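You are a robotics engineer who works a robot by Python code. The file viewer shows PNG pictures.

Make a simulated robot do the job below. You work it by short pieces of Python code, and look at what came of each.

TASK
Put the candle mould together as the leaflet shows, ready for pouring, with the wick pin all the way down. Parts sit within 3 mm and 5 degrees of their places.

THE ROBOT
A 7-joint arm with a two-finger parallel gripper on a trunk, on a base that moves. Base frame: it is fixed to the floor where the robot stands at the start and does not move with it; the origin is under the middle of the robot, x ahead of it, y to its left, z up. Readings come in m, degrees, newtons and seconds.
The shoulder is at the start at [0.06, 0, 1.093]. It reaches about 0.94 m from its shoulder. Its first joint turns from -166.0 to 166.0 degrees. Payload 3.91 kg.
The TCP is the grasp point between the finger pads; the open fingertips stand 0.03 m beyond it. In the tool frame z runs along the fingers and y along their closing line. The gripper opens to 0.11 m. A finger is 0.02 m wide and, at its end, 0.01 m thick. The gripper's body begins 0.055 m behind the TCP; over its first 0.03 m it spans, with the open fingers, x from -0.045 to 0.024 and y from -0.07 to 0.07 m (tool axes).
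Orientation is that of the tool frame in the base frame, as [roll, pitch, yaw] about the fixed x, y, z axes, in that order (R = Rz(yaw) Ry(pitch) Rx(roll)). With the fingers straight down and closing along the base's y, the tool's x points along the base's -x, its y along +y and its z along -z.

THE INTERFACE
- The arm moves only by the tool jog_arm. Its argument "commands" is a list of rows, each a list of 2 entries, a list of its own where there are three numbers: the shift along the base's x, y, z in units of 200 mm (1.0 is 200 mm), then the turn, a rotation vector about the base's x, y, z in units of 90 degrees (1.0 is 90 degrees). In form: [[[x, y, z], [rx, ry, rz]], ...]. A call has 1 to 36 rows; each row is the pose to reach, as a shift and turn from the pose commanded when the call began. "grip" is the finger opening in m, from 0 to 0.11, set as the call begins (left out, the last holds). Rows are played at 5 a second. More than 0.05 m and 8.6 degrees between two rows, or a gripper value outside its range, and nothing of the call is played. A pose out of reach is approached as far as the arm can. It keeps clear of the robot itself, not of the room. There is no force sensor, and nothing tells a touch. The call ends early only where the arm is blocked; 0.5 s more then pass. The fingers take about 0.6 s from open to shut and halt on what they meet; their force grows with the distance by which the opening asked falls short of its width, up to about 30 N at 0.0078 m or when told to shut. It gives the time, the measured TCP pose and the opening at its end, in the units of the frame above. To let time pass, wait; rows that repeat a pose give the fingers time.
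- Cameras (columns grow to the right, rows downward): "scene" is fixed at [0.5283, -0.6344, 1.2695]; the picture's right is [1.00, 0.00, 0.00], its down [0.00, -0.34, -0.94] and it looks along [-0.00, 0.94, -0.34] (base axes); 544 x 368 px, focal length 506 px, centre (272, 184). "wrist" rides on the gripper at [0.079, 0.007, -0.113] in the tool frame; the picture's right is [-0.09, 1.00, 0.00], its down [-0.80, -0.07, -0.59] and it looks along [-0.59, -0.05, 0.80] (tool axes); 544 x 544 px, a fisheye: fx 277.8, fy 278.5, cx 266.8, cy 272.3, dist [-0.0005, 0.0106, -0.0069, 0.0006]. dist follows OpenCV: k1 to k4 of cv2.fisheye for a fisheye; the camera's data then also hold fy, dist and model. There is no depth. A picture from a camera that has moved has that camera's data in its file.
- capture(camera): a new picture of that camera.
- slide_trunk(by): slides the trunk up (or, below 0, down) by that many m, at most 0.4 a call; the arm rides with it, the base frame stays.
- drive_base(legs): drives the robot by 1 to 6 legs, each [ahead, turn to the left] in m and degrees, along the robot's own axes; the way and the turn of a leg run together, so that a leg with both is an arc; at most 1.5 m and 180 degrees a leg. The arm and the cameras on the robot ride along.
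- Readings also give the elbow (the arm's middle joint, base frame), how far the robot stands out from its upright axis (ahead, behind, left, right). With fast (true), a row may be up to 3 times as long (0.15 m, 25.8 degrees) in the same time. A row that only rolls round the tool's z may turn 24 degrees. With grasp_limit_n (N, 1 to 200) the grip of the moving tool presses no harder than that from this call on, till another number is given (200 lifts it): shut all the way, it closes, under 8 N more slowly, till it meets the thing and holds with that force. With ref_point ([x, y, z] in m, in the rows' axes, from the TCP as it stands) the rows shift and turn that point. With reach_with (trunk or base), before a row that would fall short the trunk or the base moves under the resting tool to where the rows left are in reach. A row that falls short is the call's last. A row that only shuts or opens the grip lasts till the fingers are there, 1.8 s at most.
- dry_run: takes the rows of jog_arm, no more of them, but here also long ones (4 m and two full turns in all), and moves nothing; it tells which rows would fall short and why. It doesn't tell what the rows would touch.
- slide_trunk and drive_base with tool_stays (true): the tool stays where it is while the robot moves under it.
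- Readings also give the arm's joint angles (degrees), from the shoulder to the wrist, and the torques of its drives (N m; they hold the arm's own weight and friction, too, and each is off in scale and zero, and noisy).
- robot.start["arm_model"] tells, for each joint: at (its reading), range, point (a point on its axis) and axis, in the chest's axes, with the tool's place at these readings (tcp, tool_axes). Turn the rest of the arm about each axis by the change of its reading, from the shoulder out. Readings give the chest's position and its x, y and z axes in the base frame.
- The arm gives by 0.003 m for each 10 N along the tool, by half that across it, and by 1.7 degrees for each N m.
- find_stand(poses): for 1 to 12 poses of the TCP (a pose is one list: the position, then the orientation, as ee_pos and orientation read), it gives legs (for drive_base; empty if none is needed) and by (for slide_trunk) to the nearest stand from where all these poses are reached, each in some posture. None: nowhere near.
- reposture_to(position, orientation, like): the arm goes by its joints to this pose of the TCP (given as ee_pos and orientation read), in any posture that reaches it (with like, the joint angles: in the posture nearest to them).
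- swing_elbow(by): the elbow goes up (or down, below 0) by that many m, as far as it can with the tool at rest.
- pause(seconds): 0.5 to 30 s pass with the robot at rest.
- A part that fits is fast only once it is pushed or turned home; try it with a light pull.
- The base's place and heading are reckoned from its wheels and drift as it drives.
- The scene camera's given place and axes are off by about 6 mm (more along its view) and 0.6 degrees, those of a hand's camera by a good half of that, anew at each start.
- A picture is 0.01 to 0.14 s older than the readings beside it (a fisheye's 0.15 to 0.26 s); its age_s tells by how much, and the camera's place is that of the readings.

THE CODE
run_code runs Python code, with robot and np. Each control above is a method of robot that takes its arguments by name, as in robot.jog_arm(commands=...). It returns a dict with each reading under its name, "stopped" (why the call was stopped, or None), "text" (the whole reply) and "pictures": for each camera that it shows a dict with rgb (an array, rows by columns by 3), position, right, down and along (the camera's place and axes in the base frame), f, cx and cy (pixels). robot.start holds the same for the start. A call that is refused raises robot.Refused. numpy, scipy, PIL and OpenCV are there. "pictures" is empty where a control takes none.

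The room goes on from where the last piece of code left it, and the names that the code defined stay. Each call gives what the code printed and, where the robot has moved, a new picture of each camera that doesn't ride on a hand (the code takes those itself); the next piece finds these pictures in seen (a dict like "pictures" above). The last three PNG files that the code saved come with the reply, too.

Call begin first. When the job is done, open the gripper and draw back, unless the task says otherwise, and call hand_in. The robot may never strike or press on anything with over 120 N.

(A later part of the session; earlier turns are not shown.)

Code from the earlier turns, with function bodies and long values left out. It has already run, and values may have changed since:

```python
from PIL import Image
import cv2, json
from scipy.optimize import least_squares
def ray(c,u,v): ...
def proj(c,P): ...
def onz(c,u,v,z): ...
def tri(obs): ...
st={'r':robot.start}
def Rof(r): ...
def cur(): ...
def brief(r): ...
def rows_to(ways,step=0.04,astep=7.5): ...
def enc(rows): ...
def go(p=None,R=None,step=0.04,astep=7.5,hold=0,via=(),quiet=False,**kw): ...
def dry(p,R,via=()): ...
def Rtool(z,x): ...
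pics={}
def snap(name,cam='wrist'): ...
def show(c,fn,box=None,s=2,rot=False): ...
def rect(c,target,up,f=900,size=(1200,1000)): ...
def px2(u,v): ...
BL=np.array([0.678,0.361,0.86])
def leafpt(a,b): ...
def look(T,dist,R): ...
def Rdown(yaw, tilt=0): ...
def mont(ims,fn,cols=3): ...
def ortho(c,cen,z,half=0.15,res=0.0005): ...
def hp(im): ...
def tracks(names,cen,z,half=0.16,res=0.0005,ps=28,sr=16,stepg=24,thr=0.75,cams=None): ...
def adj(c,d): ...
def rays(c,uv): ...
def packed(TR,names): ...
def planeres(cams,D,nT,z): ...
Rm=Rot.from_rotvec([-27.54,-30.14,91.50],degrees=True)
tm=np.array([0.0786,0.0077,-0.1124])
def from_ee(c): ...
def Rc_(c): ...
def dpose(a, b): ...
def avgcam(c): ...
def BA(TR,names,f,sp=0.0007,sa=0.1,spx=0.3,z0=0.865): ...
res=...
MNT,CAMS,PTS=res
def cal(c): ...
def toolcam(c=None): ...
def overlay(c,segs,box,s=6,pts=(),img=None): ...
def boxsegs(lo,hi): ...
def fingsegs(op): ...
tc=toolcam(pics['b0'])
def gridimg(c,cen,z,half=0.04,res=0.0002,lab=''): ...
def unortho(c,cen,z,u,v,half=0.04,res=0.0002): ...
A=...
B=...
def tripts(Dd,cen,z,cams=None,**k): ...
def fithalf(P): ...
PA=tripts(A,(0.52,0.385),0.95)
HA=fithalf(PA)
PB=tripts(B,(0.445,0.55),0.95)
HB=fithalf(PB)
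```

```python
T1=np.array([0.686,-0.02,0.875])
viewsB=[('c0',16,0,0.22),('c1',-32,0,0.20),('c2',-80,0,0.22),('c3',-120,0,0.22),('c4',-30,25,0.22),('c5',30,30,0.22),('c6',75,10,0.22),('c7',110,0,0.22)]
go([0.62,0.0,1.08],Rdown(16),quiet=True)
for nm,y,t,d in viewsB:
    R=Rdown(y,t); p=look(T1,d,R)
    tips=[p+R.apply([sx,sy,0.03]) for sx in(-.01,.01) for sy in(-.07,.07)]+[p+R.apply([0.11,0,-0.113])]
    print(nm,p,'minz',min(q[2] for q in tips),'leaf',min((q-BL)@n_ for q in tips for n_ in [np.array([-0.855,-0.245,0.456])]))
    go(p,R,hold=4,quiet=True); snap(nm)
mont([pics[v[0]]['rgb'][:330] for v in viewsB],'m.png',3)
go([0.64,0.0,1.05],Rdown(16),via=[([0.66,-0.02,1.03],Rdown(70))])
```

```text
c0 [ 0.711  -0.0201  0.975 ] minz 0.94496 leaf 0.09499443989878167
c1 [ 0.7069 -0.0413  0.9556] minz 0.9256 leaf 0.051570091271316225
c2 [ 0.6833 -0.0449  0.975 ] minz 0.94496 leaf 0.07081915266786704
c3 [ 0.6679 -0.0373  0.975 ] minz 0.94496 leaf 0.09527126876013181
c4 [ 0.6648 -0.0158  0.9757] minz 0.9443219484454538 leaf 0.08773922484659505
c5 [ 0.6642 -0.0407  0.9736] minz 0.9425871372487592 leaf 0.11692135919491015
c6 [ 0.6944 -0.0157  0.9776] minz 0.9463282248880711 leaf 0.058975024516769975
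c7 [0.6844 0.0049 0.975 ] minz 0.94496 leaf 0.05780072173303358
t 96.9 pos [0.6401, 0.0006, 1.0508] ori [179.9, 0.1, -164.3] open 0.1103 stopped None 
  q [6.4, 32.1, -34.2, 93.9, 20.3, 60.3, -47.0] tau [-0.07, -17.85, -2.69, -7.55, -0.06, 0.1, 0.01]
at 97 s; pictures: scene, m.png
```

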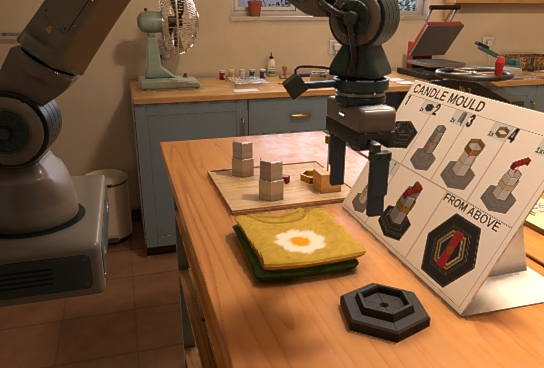

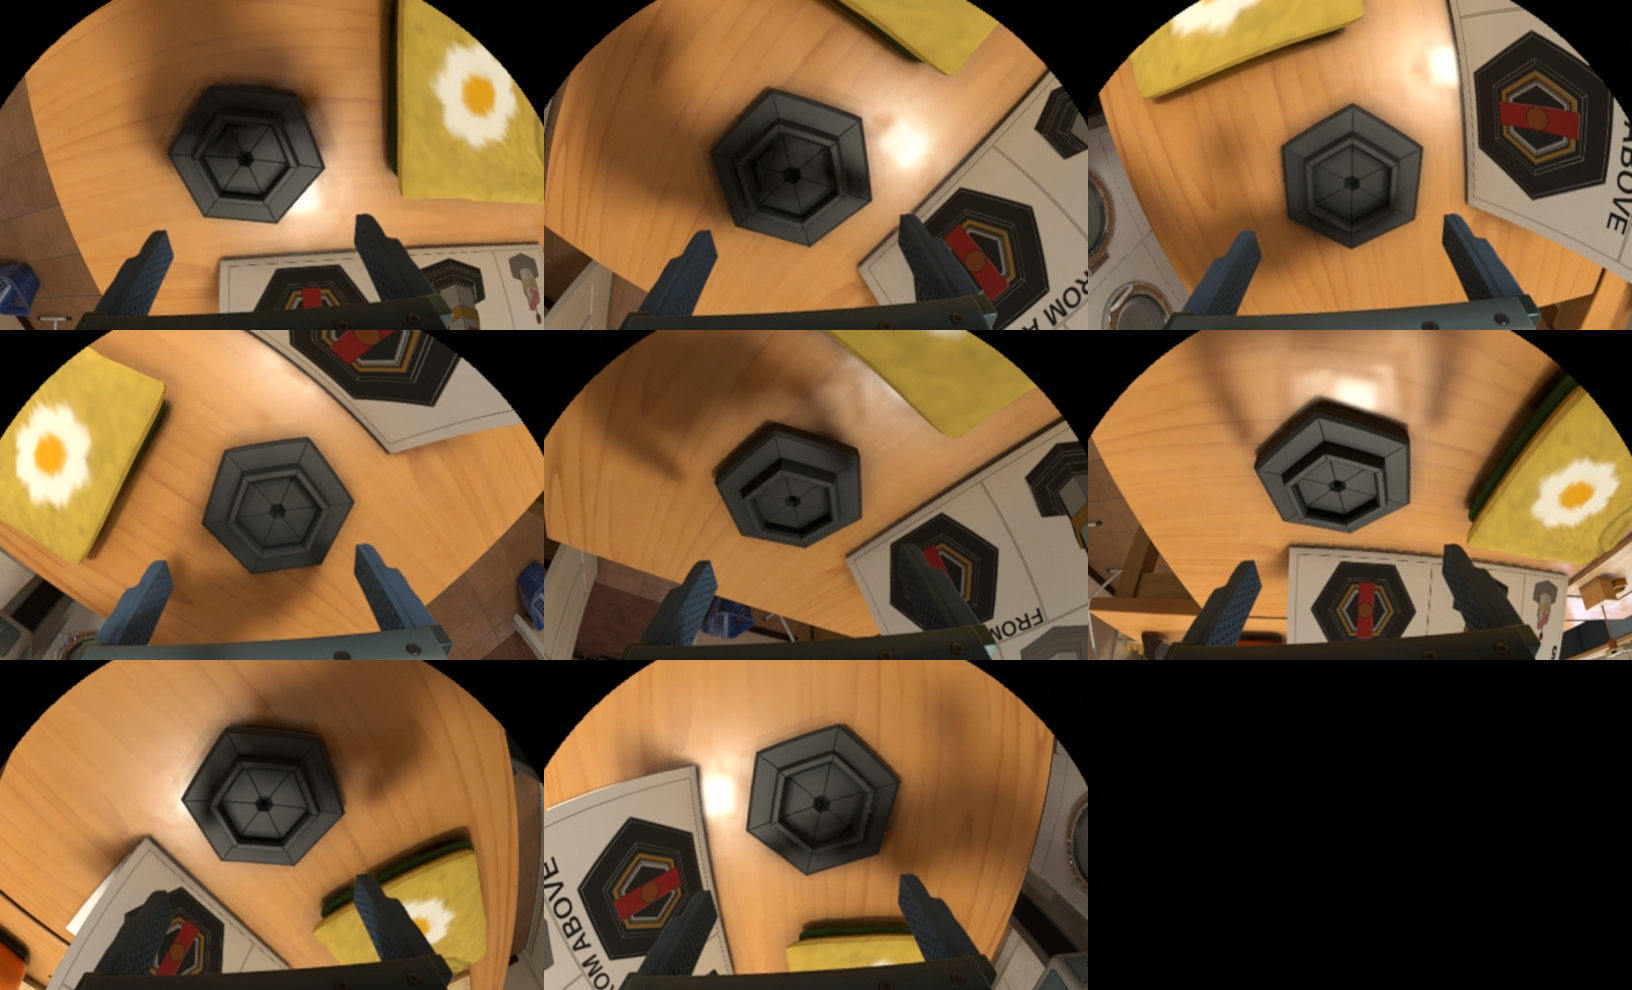

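```python
def gam(c,g=0.55):
    e=dict(c); e['rgb']=np.clip(255*(c['rgb']/255.)**g*1.25,0,255).astype(np.uint8); return e
for v in viewsB: CAMS[v[0]]=cal(pics[v[0]])
cb=(0.68,-0.025)
mont([gridimg(gam(CAMS[n]),cb,0.878,half=0.06,lab=n) for n in ['c0','c1','c2','c3','c4','c5']],'m1.png',3)
mont([gridimg(gam(CAMS[n]),cb,0.878,half=0.06,lab=n) for n in ['c6','c7']],'m2.png',3)
```

```text
at 97 s; pictures: m1.png, m2.png
```

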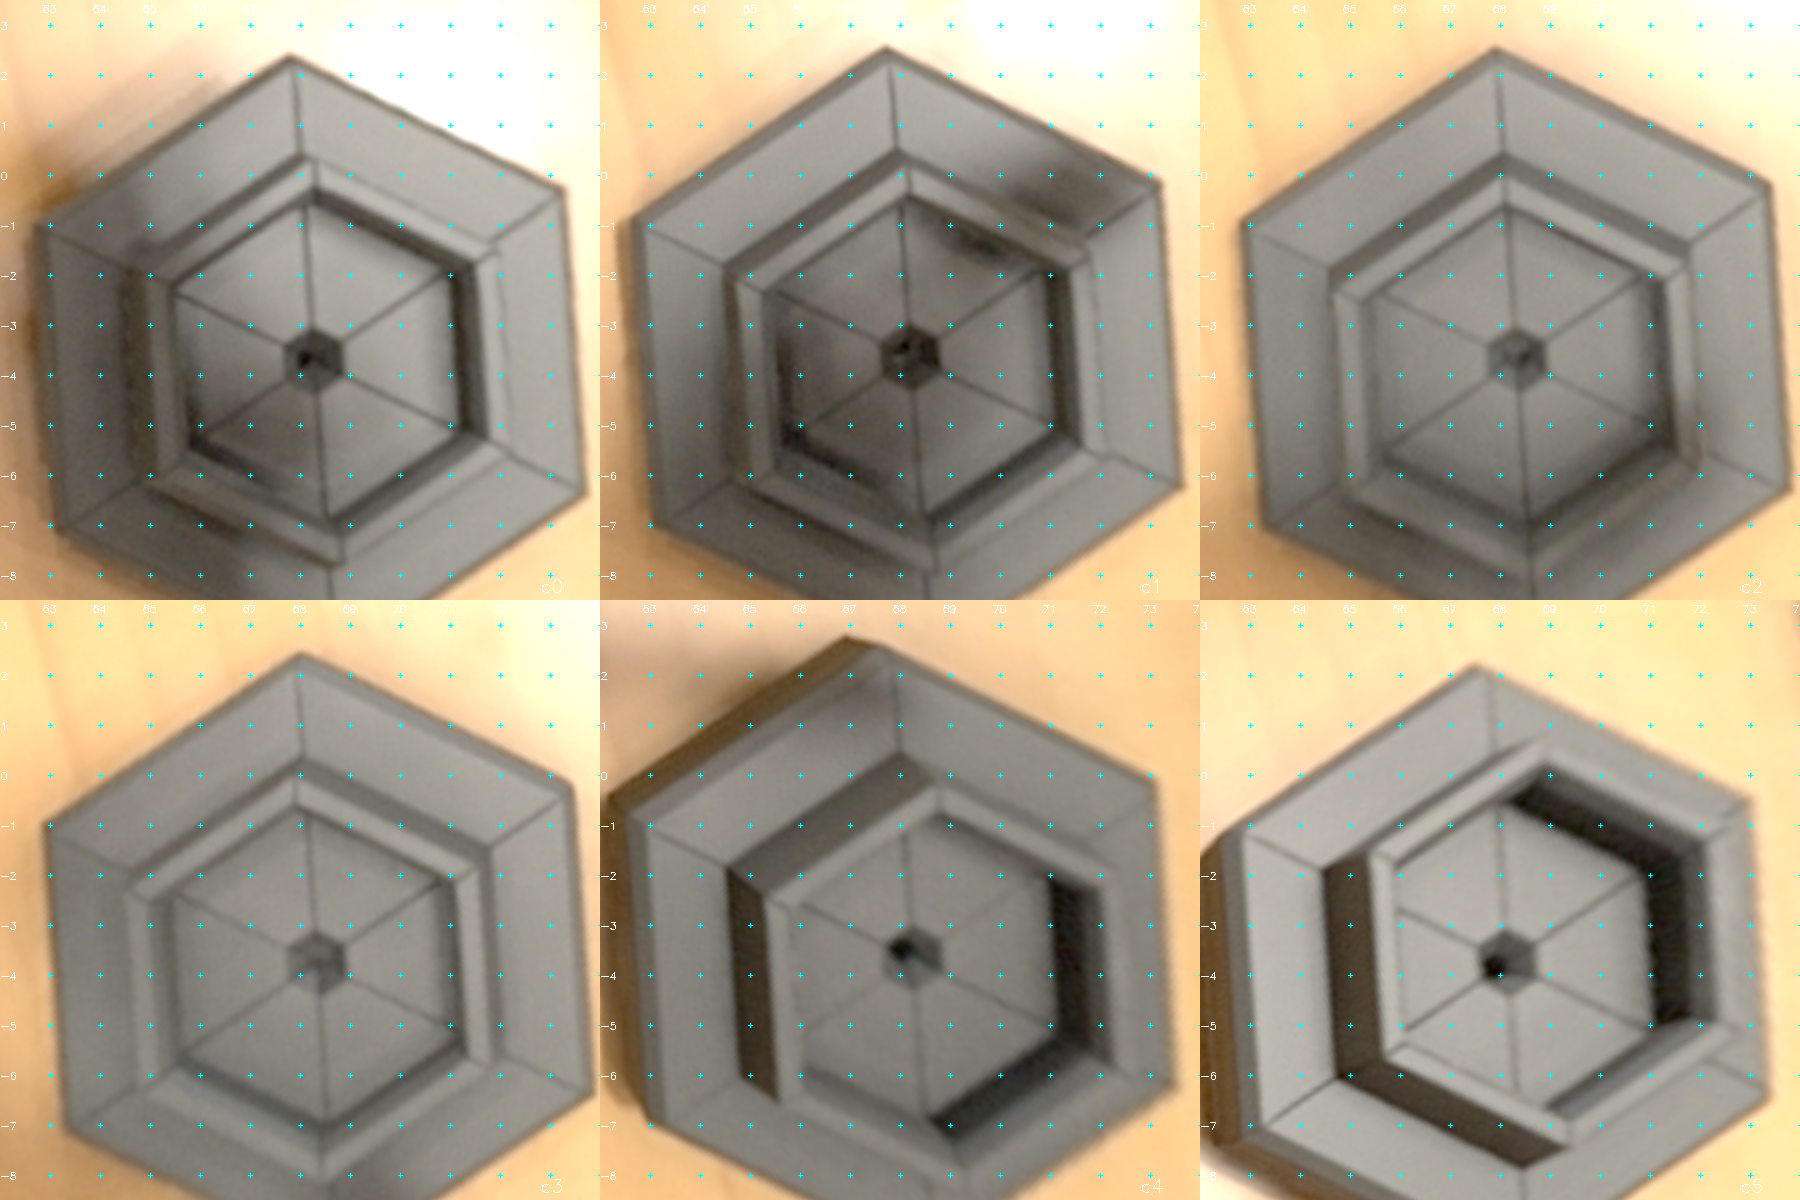

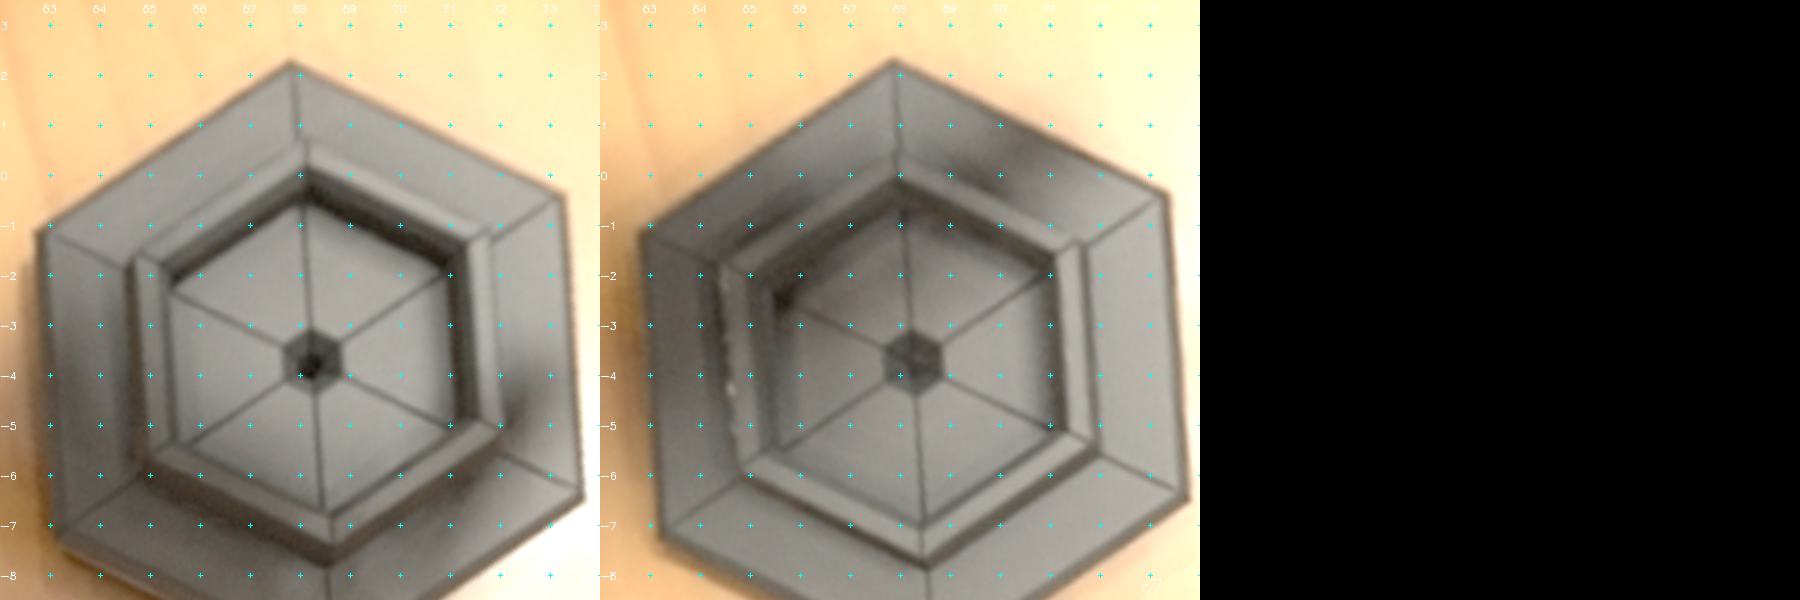

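```python
Dd={'c0':[(313,360),(290,56),(565,188),(587,495),(316,187),(475,261),(487,435)],
'c1':[(910,356),(885,46),(1163,182),(1184,487),(908,194),(1069,267),(1083,447)],
'c2':[(1517,359),(1495,47),(1771,183),(1792,490),(1505,201),(1665,281),(1677,455)],
'c3':[(316,961),(301,652),(574,786),(594,1094),(297,803),(457,881),(467,1058)],
'c4':[(912,958),None,None,None,(936,808),(1100,889),(1112,1065)],
'c5':[(1507,962),None,None,None,(1545,764),(1703,842),(1714,1017)],
'c6':[(312,361),(290,60),(566,194),(585,500),(308,168),(466,245),(477,418)],
'c7':[(914,363),(893,58),(1169,193),(1190,501),(897,178),(1056,255),(1068,430)]}
PP=tripts(Dd,cb,0.878,half=0.06)
for P in PP[1:]:
    d=P-PP[0]; print(np.hypot(*d[:2])*1000,np.hypot(*d[:2])*866,np.degrees(np.arctan2(d[1],d[0])),d[2]*1000)
def hexsegs(cen,ap,z,ang,col=(0,255,0),ks=range(6)):
    R=ap/np.cos(np.pi/6); pt=lambda k:[cen[0]+R*np.cos(np.radians(ang-30+60*k)),cen[1]+R*np.sin(np.radians(ang-30+60*k)),z]
    return [(pt(k),pt(k+1),col) for k in ks]
def around(c,P,hw):
    u,v=proj(c,P); u=int(np.clip(u,hw,c['rgb'].shape[1]-hw)); v=int(np.clip(v,hw,c['rgb'].shape[0]-hw)); return (u-hw,v-hw,u+hw,v+hw)
BC=PP[0].copy(); BA_=3.7
sg=hexsegs(BC,0.0265,BC[2],BA_)+hexsegs(BC,0.0287,PP[4:,2].mean(),BA_,(255,0,0))
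mont([overlay(gam(CAMS[n]),sg,around(CAMS[n],BC,60),5) for n in ['c0','c1','c2','c4','c5','c6']],'m1.png',3)
```

```text
[ 0.6828 -0.0371  0.8767] 1.1
[0.6786 0.0254 0.8735] 1.6
[ 0.7348 -0.0021  0.8742] 0.8
[ 0.7389 -0.0646  0.8743] 0.8
[ 0.6806 -0.0036  0.8871] 1.3
[ 0.711  -0.0183  0.8873] 1.6
[ 0.7132 -0.0516  0.8876] 1.3
62.61810109859242 54.227275551381034 93.84998974302268 -3.1931472669503025
62.5934756494738 54.20594991244431 33.93517823038575 -2.5057998917581426
62.51016345787376 54.133801554518676 -26.130164609754818 -2.409270214916326
33.53134899373116 29.03814822857118 93.7528992721545 10.40110423525087
33.908814151581375 29.36503305526947 33.68509915068525 10.545186450563126
33.642286279863214 29.134219918361545 -25.576659532640583 10.909253695215115
at 97 s; pictures: m1.png
```

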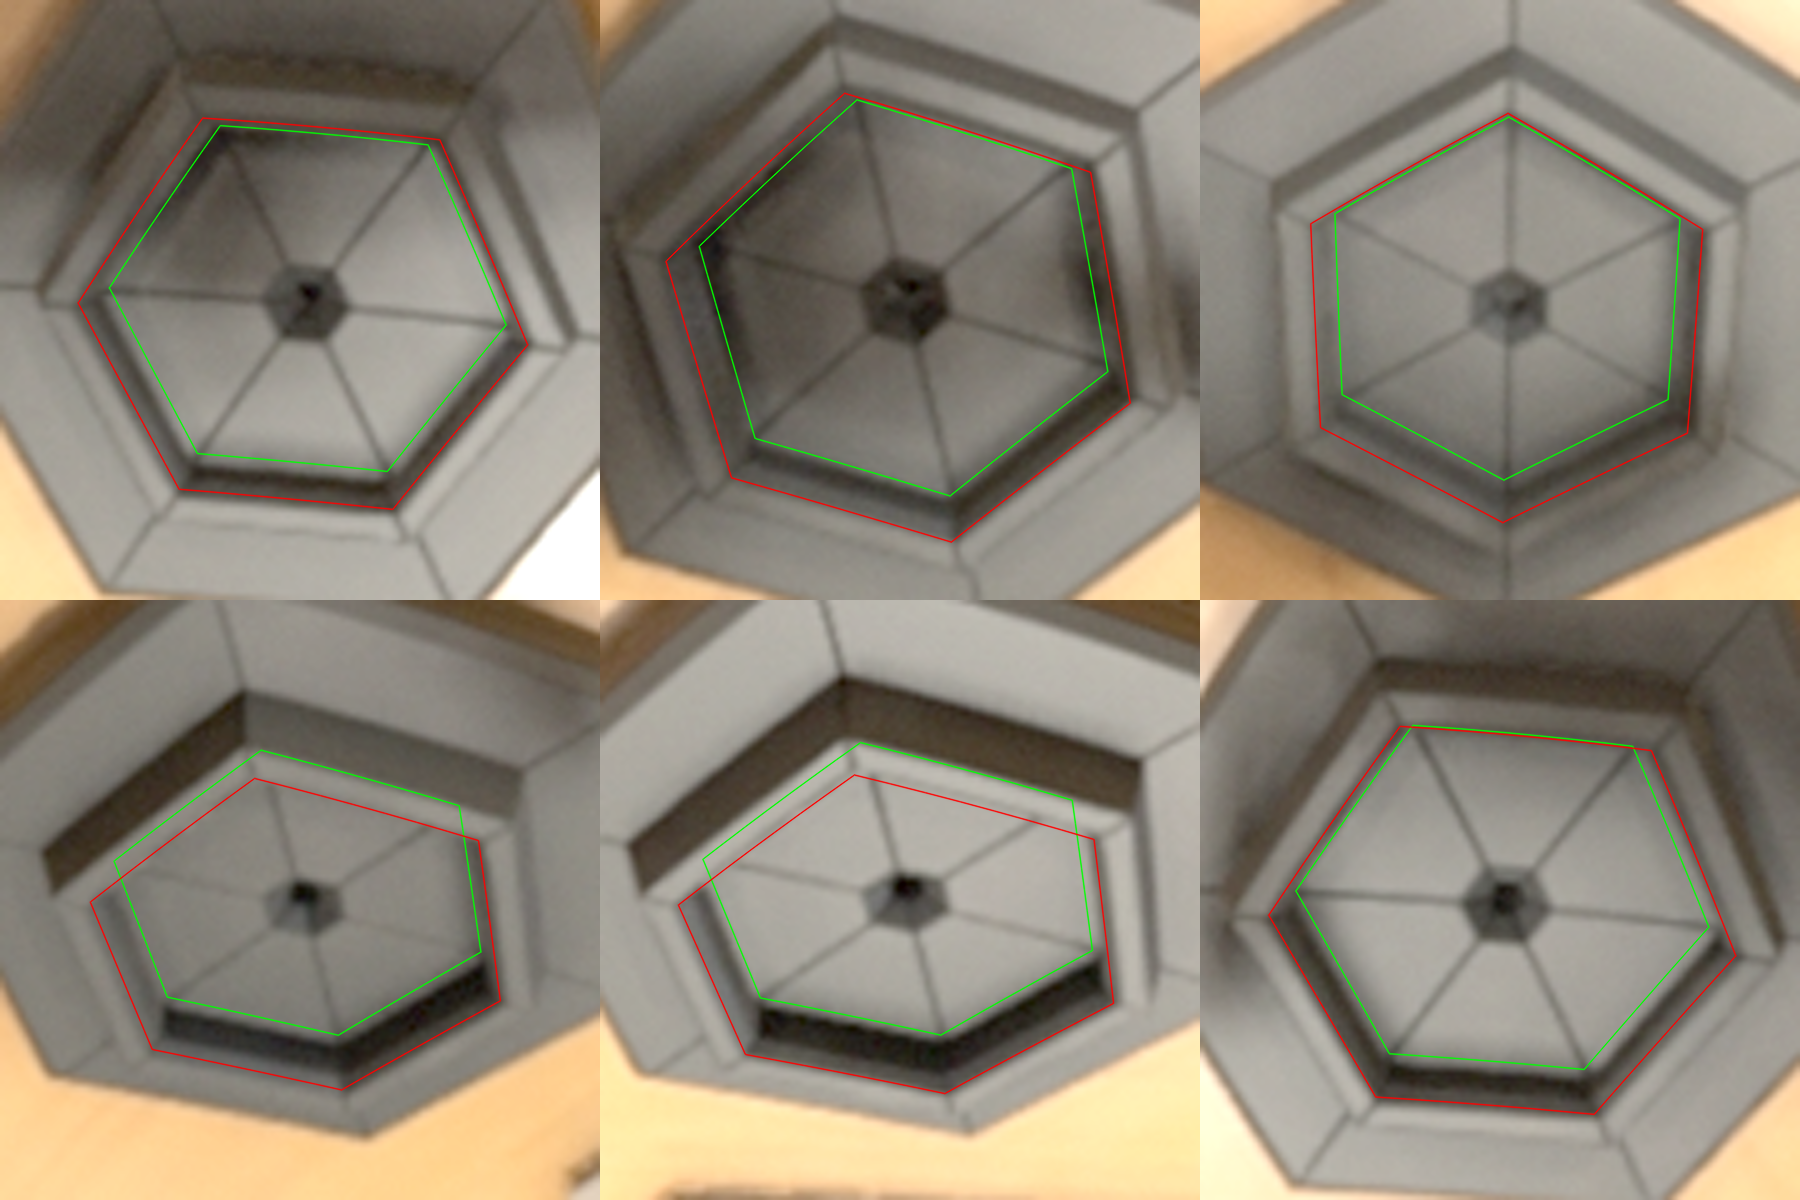

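```python
BA_=3.85
def halfsegs(cen,ang,z0,ai=0.0205,au=0.0235,al=0.026,hs=0.047,H=0.088):
    ks=(-1,0,1); S=hexsegs(cen,ai,z0+H,ang,(255,0,0),ks)+hexsegs(cen,au,z0+H-0.002,ang,(0,255,0),ks)+hexsegs(cen,al,z0+hs,ang,(0,255,255),ks)+hexsegs(cen,al,z0,ang,(0,255,255),ks)+hexsegs(cen,ai,z0,ang,(255,0,0),ks)
    for ap,za,zb,col in((al,0,hs,(0,255,255)),(au,hs,H-0.002,(0,255,0))):
        for k in (-90,-30,30,90):
            q=np.array(cen[:2])+ap/0.866*np.array([np.cos(np.radians(ang+k)),np.sin(np.radians(ang+k))]); S.append(([*q,z0+za],[*q,z0+zb],col))
    return S
sa=halfsegs(HA[:2],np.degrees(HA[2]),0.8684); sb=halfsegs(HB[:2],np.degrees(HB[2]),0.8684)
ims=[overlay(CAMS[n],sa,around(CAMS[n],[*HA[:2],0.915],60),5) for n in ['a3','b4','b10']]+[overlay(CAMS[n],sb,around(CAMS[n],[*HB[:2],0.915],60),5) for n in ['a6','b2','b3']]
mont(ims,'m1.png',3)
ims=[overlay(CAMS[n],[],around(CAMS[n],[*HA[:2],0.915],60),5) for n in ['a3','b4','b10']]+[overlay(CAMS[n],[],around(CAMS[n],[*HB[:2],0.915],60),5) for n in ['a6','b2','b3']]
mont(ims,'m2.png',3)
```

```text
at 97 s; pictures: m1.png, m2.png
```

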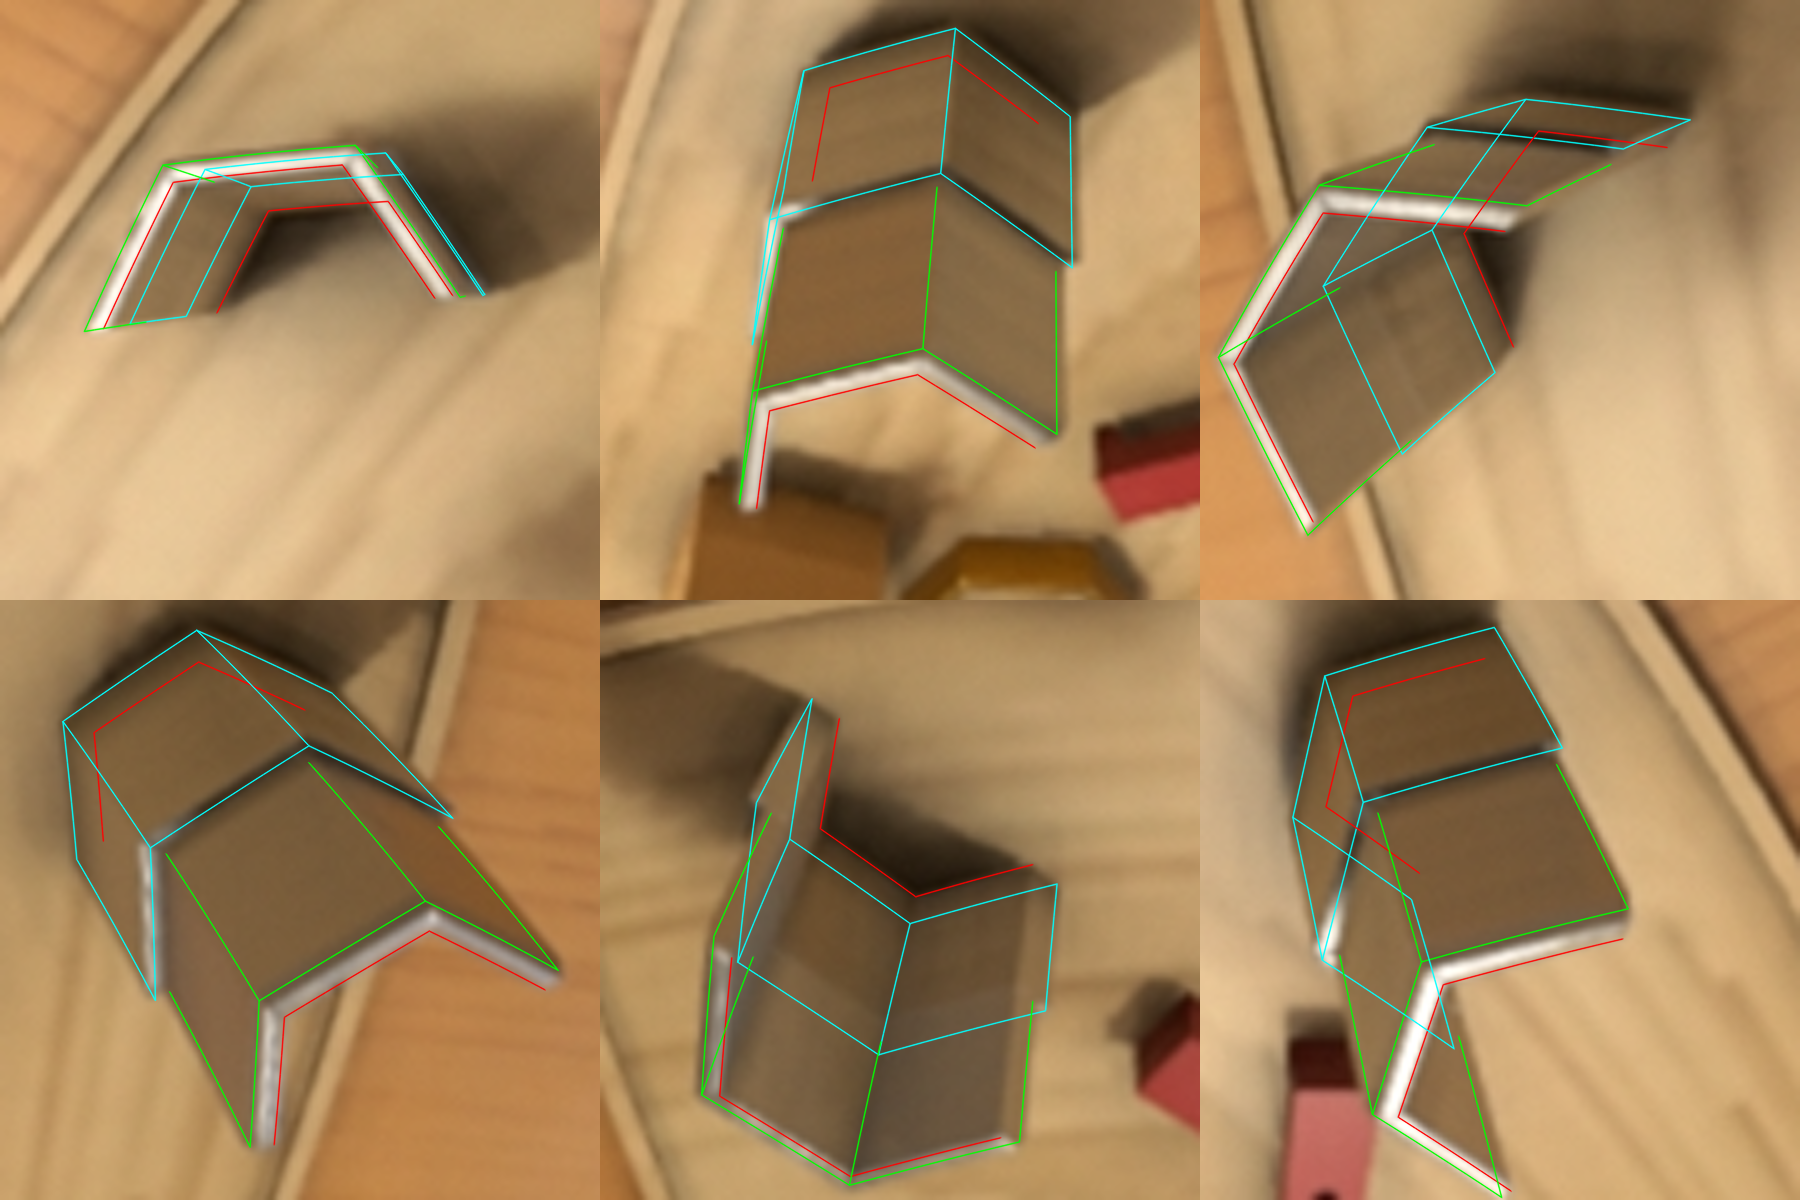

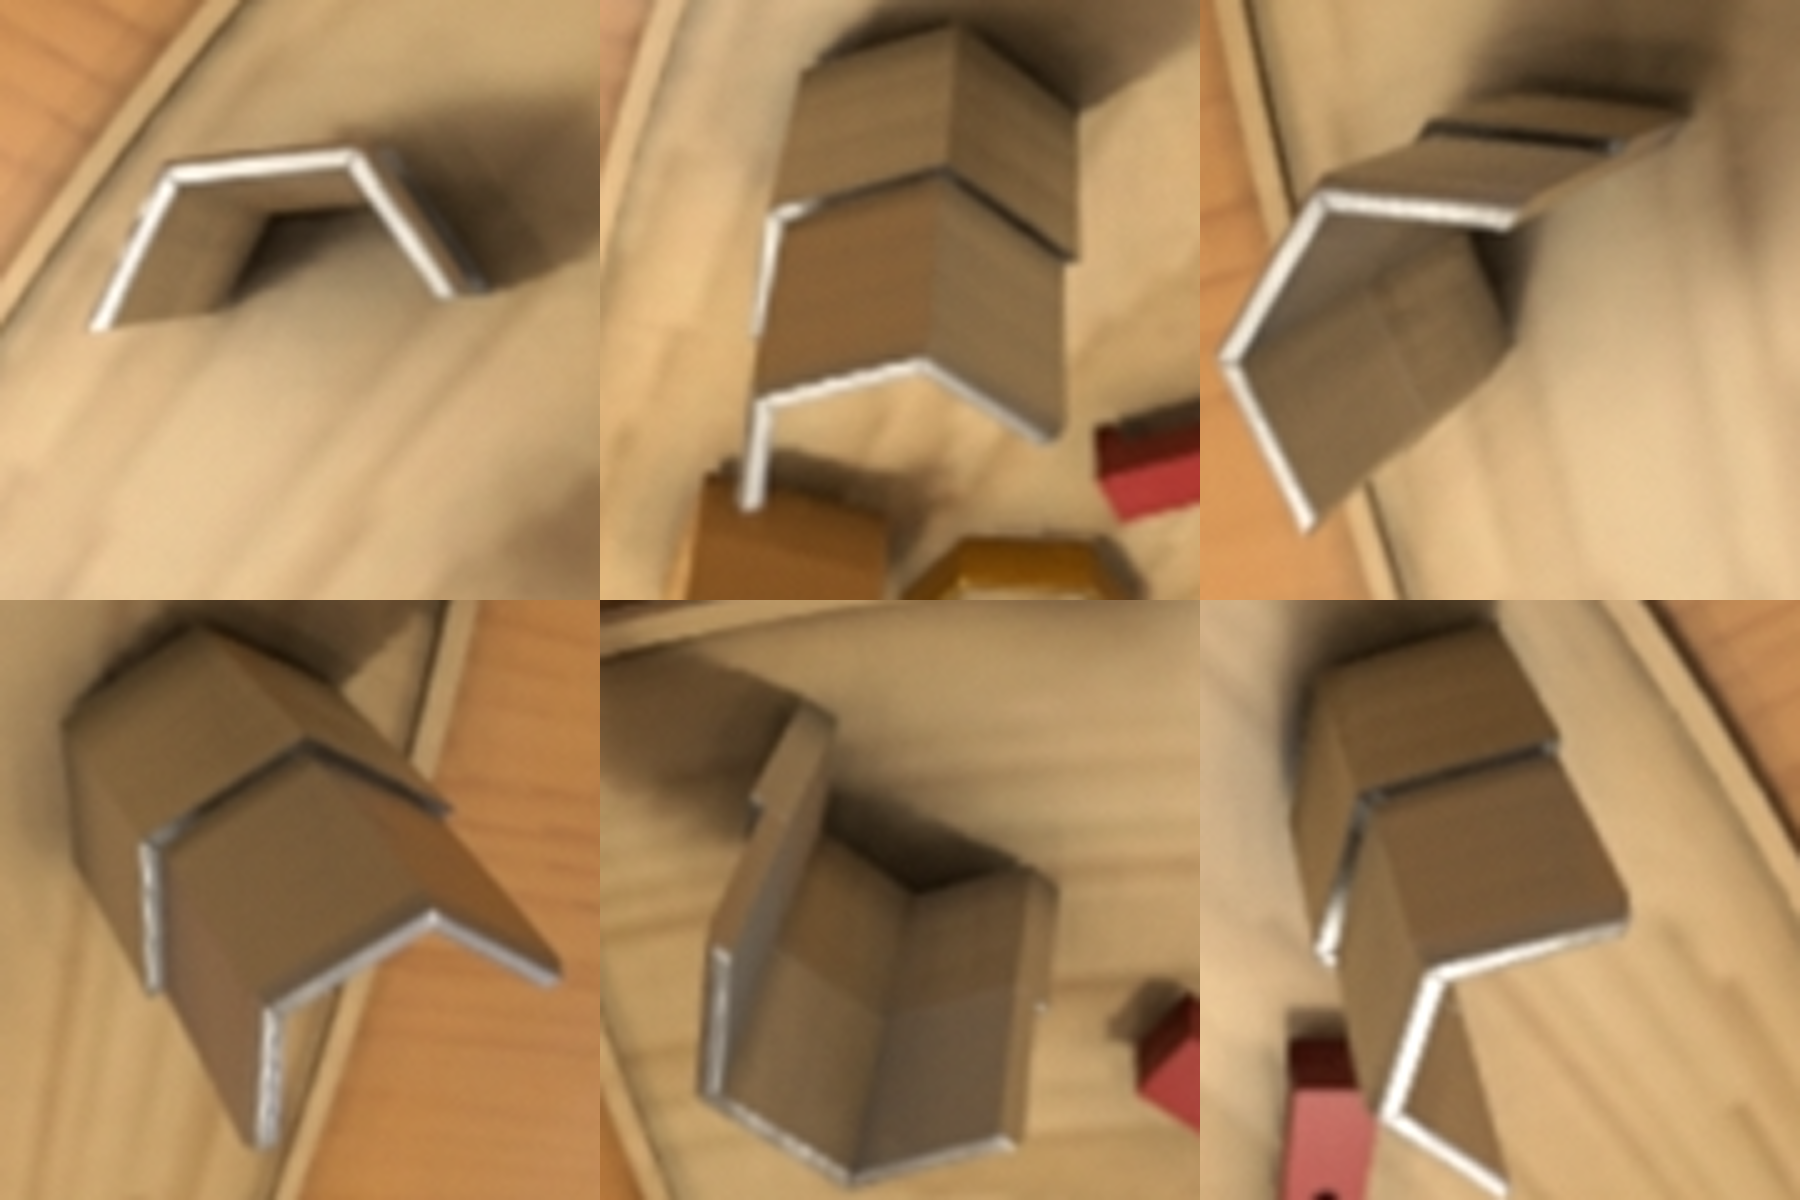

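```python
cr=(0.637,0.513); cg=(0.543,0.503); cp=(0.66,0.447)
mont([gridimg(CAMS[n],cr,0.884,lab=n) for n in ['a0','a2','a4','a5','a6','b2','b8','b10']],'m1.png',4)
mont([gridimg(CAMS[n],cg,0.884,lab=n) for n in ['a0','a2','a4','a6','b2','b4','b9','b10']],'m2.png',4)
mont([overlay(CAMS[n],[],around(CAMS[n],[0.658,0.447,0.95],60),4) for n in ['a0','a4','a5','b3','b4','b5','b6','b7']],'m3.png',4)
print([around(CAMS[n],[0.658,0.447,0.95],60) for n in ['a0','a4','a5','b3','b4','b5','b6','b7']])
```

```text
[(163, 209, 283, 329), (62, 67, 182, 187), (124, 0, 244, 120), (226, 213, 346, 333), (122, 195, 242, 315), (94, 140, 214, 260), (119, 72, 239, 192), (87, 152, 207, 272)]
at 97 s; pictures: m1.png, m2.png, m3.png
```

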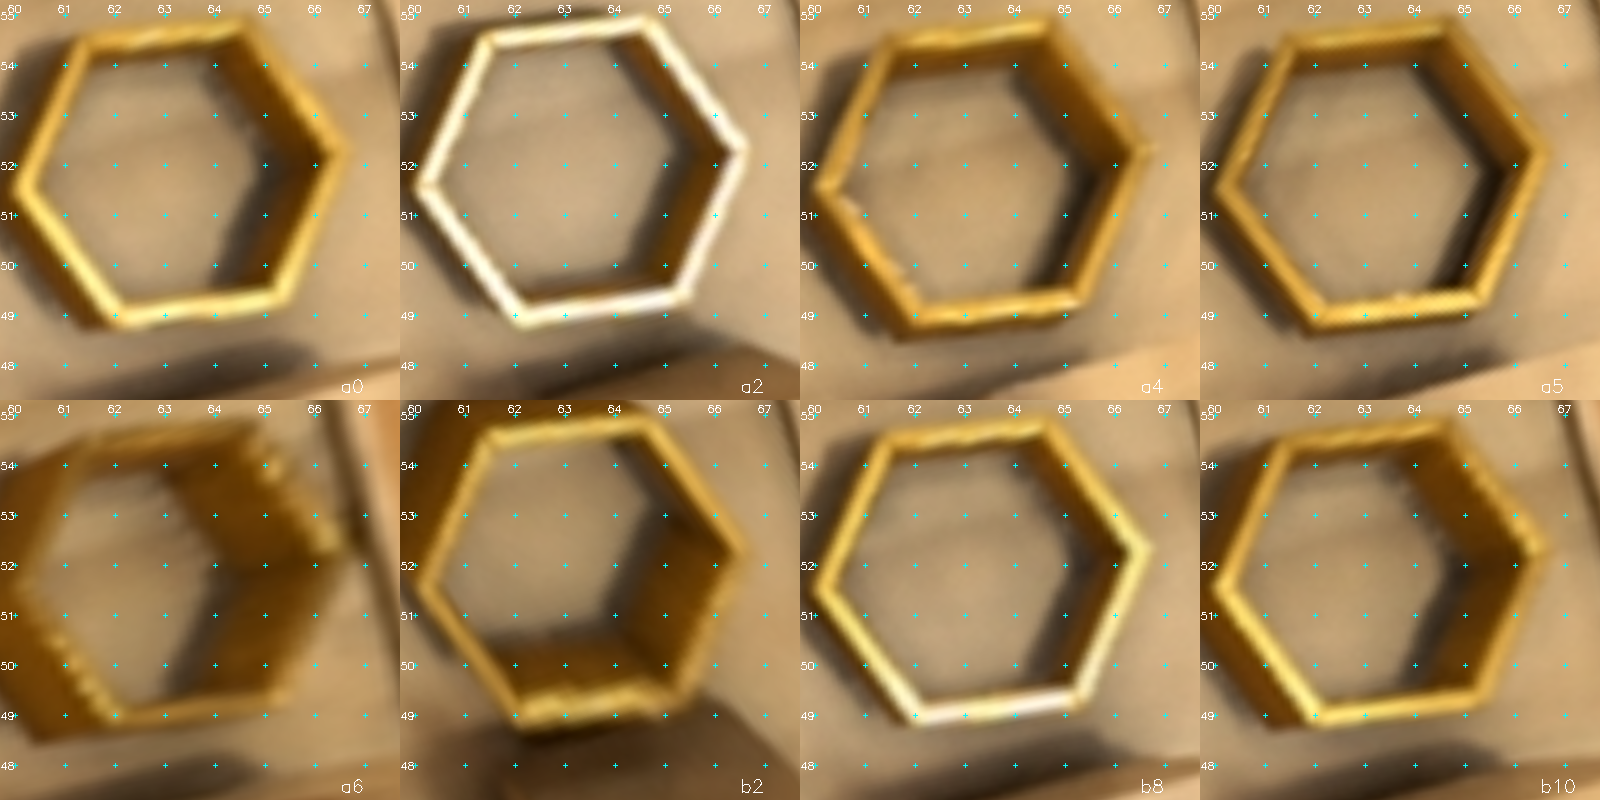

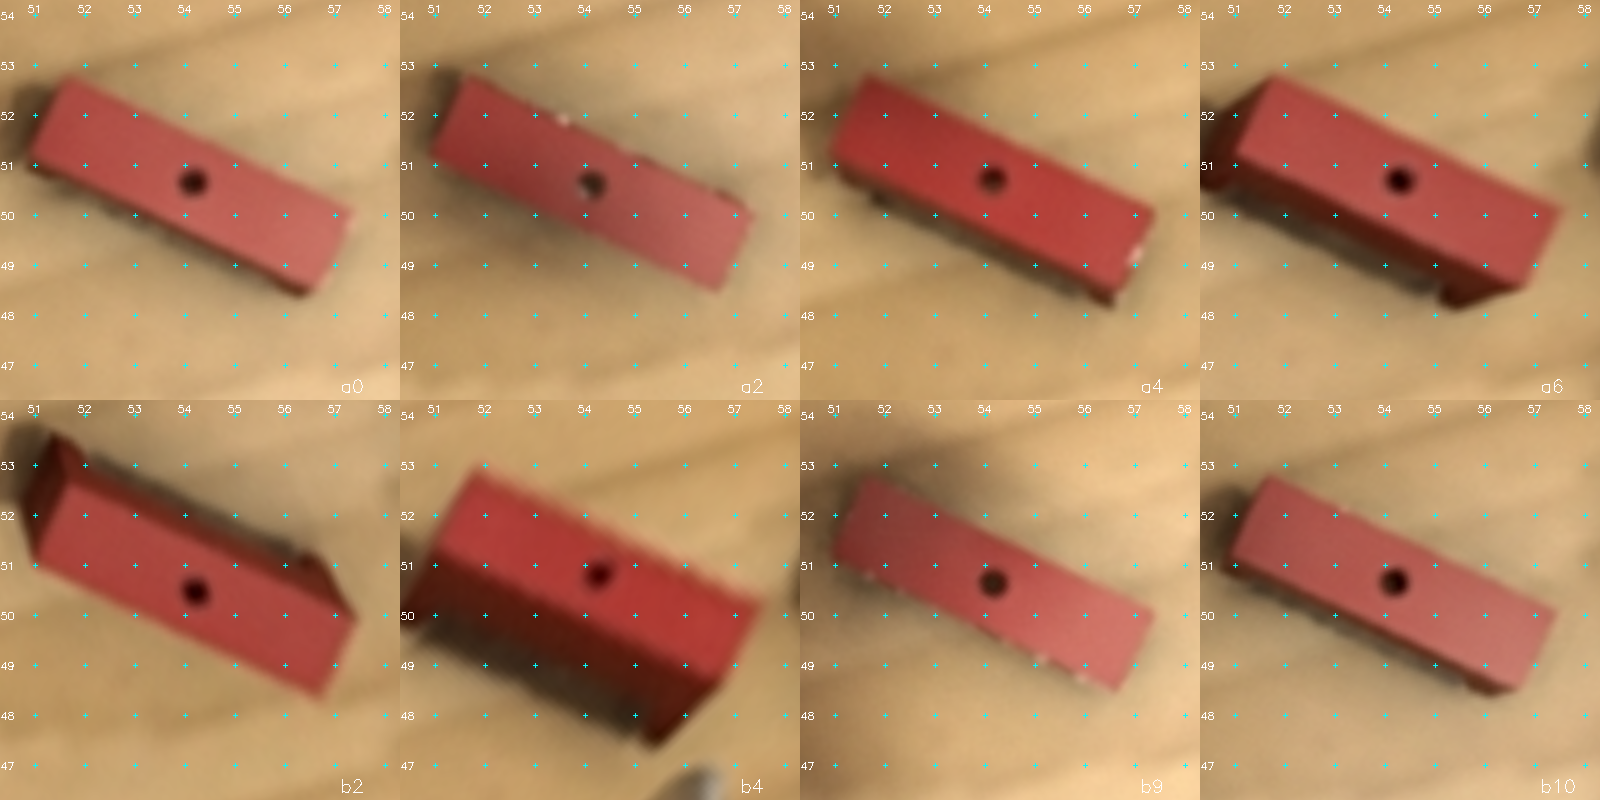

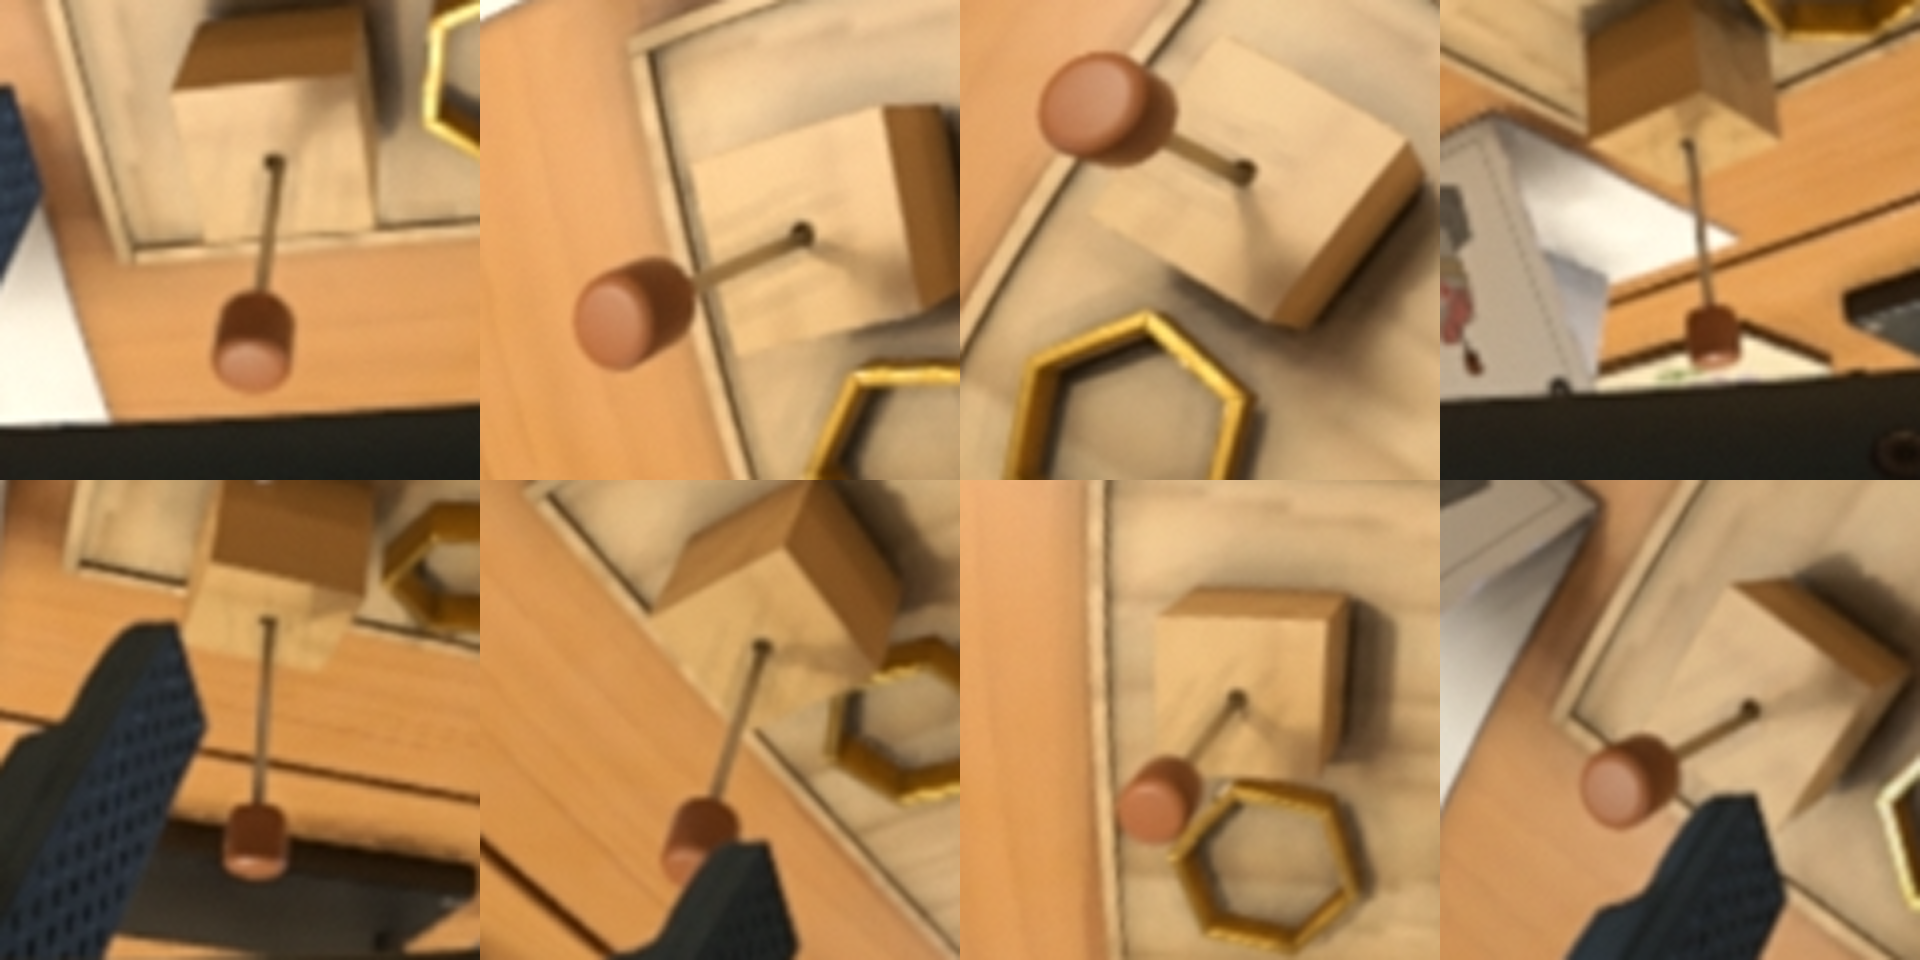

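```python
Dg={'a0':[(194,182),(70,75),(355,212),(318,291),(31,152)],'a2':[(592,185),(468,75),(757,215),(718,294),(430,152)],'a4':[(993,180),(868,73),(1156,212),(1116,291),(828,150)],'a6':[(1401,180),(1274,75),(1563,210),(1525,286),(1236,153)],
'b2':[(196,592),(70,483),(357,620),(320,699),(33,562)],'b4':[(599,574),(476,465),(765,604),(723,683),(436,547)],'b9':[(993,583),(870,474),(1155,613),(1116,692),(832,552)],'b10':[(1394,582),(1270,475),(1557,612),(1519,690),(1230,553)]}
PG=tripts(Dg,cg,0.884)
d=(PG[2]+PG[3]-PG[1]-PG[4])/2; print('bridge',PG[1:].mean(0),np.linalg.norm(d),np.degrees(np.arctan2(d[1],d[0])),np.linalg.norm(PG[1]-PG[4]))
Dr={'a0':[(23,187),(85,44),(243,26),(340,152),(282,297),(119,318)],'a2':[(423,187),(487,41),(648,22),(742,148),(683,295),(522,319)],'a4':[(825,186),(889,43),(1046,25),(1141,149),(1081,298),(919,318)],'a5':[(1225,188),(1289,43),(1447,26),(1542,151),(1482,298),(1319,317)],
'b2':[(424,587),(488,439),(647,424),(741,551),(682,699),(524,715)],'b8':[(822,590),(886,443),(1046,427),(1143,549),(1080,698),(917,717)],'b10':[(1223,588),(1286,444),(1447,428),(1540,550),(1481,696),(1318,717)]}
PR=tripts(Dr,cr,0.884); RC=PR.mean(0); print('ring',RC,[(round(np.hypot(*(P-RC)[:2])*866,1),round(np.degrees(np.arctan2((P-RC)[1],(P-RC)[0]))%60,1)) for P in PR])
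nm=['a0','a4','a5','b3','b4','b5','b6','b7']; bx={n:around(CAMS[n],[0.658,0.447,0.95],60) for n in nm}
f=lambda n,u,v:(CAMS[n],bx[n][0]+((u%480)+0.5)/4-0.5,bx[n][1]+((v%480)+0.5)/4-0.5)
print('hole',tri([f(n,*q) for n,q in zip(nm,[(274,161),(802,234),(1244,172),(1688,145),(268,622),(762,648),(1237,699),(1751,709)])]))
print('knob top',tri([f(n,*q) for n,q in zip(nm,[(252,360),(612,322),(1092,103),(1716,358),(255,863),None,(1152,809),(1615,791)]) if q]))
print('knob mid',tri([f(n,*q) for n,q in zip(nm,[(253,341),(634,313),(1108,109),(1714,336),(256,841),None,(1160,800),(1630,782)]) if q]))
```

```text
[0.5414 0.5062 0.8862] 0.3
[0.5168 0.5277 0.8859] 0.5
[0.5738 0.5003 0.8859] 0.3
[0.5661 0.4847 0.886 ] 0.5
[0.5092 0.5122 0.8857] 0.5
bridge [0.5415 0.5062 0.8859] 0.06324467189287412 -25.70987260386319 0.01725782304145162
[0.6018 0.5155 0.8839] 0.4
[0.6148 0.5447 0.8831] 0.3
[0.6465 0.548  0.8835] 0.5
[0.6653 0.523  0.8839] 0.3
[0.6533 0.4936 0.8841] 0.4
[0.621  0.4896 0.8838] 0.8
ring [0.6338 0.5191 0.8837] [(np.float64(27.9), np.float64(6.4)), (np.float64(27.6), np.float64(6.6)), (np.float64(27.4), np.float64(6.3)), (np.float64(27.5), np.float64(7.2)), (np.float64(27.8), np.float64(7.4)), (np.float64(27.8), np.float64(6.6))]
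hole (array([0.6564, 0.4507, 0.9139]), [[-0.1, 0.4], [-0.0, 0.1], [-0.4, 0.4], [-0.5, -0.1], [0.1, -0.0], [-0.0, -0.2], [0.0, 0.1], [-0.2, -0.0]])
knob top (array([0.6581, 0.4541, 0.9928]), [[-0.6, 0.7], [0.2, 0.2], [-0.7, 0.5], [-0.2, -0.2], [-0.0, -0.4], [-0.3, 0.5], [-0.0, -0.6]])
knob mid (array([0.6581, 0.454 , 0.9859]), [[-0.1, 0.3], [-0.2, 0.0], [-0.5, 1.0], [-0.2, 0.3], [0.0, -0.5], [-0.2, -0.1], [-0.0, -0.3]])
at 97 s; pictures: none, as the robot has not moved
```

```python
def u2(a): return np.array([np.cos(np.radians(a)),np.sin(np.radians(a)),0])
aA=np.degrees(HA[2]); aB=np.degrees(HB[2])
gA=np.array([*HA[:2],0])+0.0223*u2(aA); gB=np.array([*HB[:2],0])+0.0223*u2(aB)
RA=Rdown(aA+90); RB=Rdown(aB+90)
def halfsegs2(cen,ang,z0): return halfsegs(cen,ang,z0,ai=0.0207,au=0.024,al=0.0262,hs=0.046,H=0.088)
go(gA+[0,0,1.04],RA,via=[([0.56,0.2,1.06],Rdown(-10))],grip=0.024,quiet=True)
go(gA+[0,0,0.996],RA,step=0.02,hold=4); print(gA)
c=cal(snap('gA1'))
Image.fromarray(overlay(c,halfsegs2(HA[:2],aA,0.8684),(170,110,370,310),6)).save('o.png')
tc=toolcam(pics['gA1']); Image.fromarray(overlay(tc,fingsegs(st['r']['opening']),(170,110,370,310),6)).save('o2.png')
```

```text
t 101.1 pos [0.5149, 0.3824, 0.9973] ori [-179.8, 0.1, 147.4] open 0.0237 stopped None 
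  q [-46.9, 28.1, -37.7, 112.2, 22.9, 47.4, 44.7] tau [-0.16, -15.39, -2.9, -6.17, -0.06, 0.04, 0.02]
[0.5166 0.383  0.    ]
at 101 s; pictures: scene, o.png, o2.png
```

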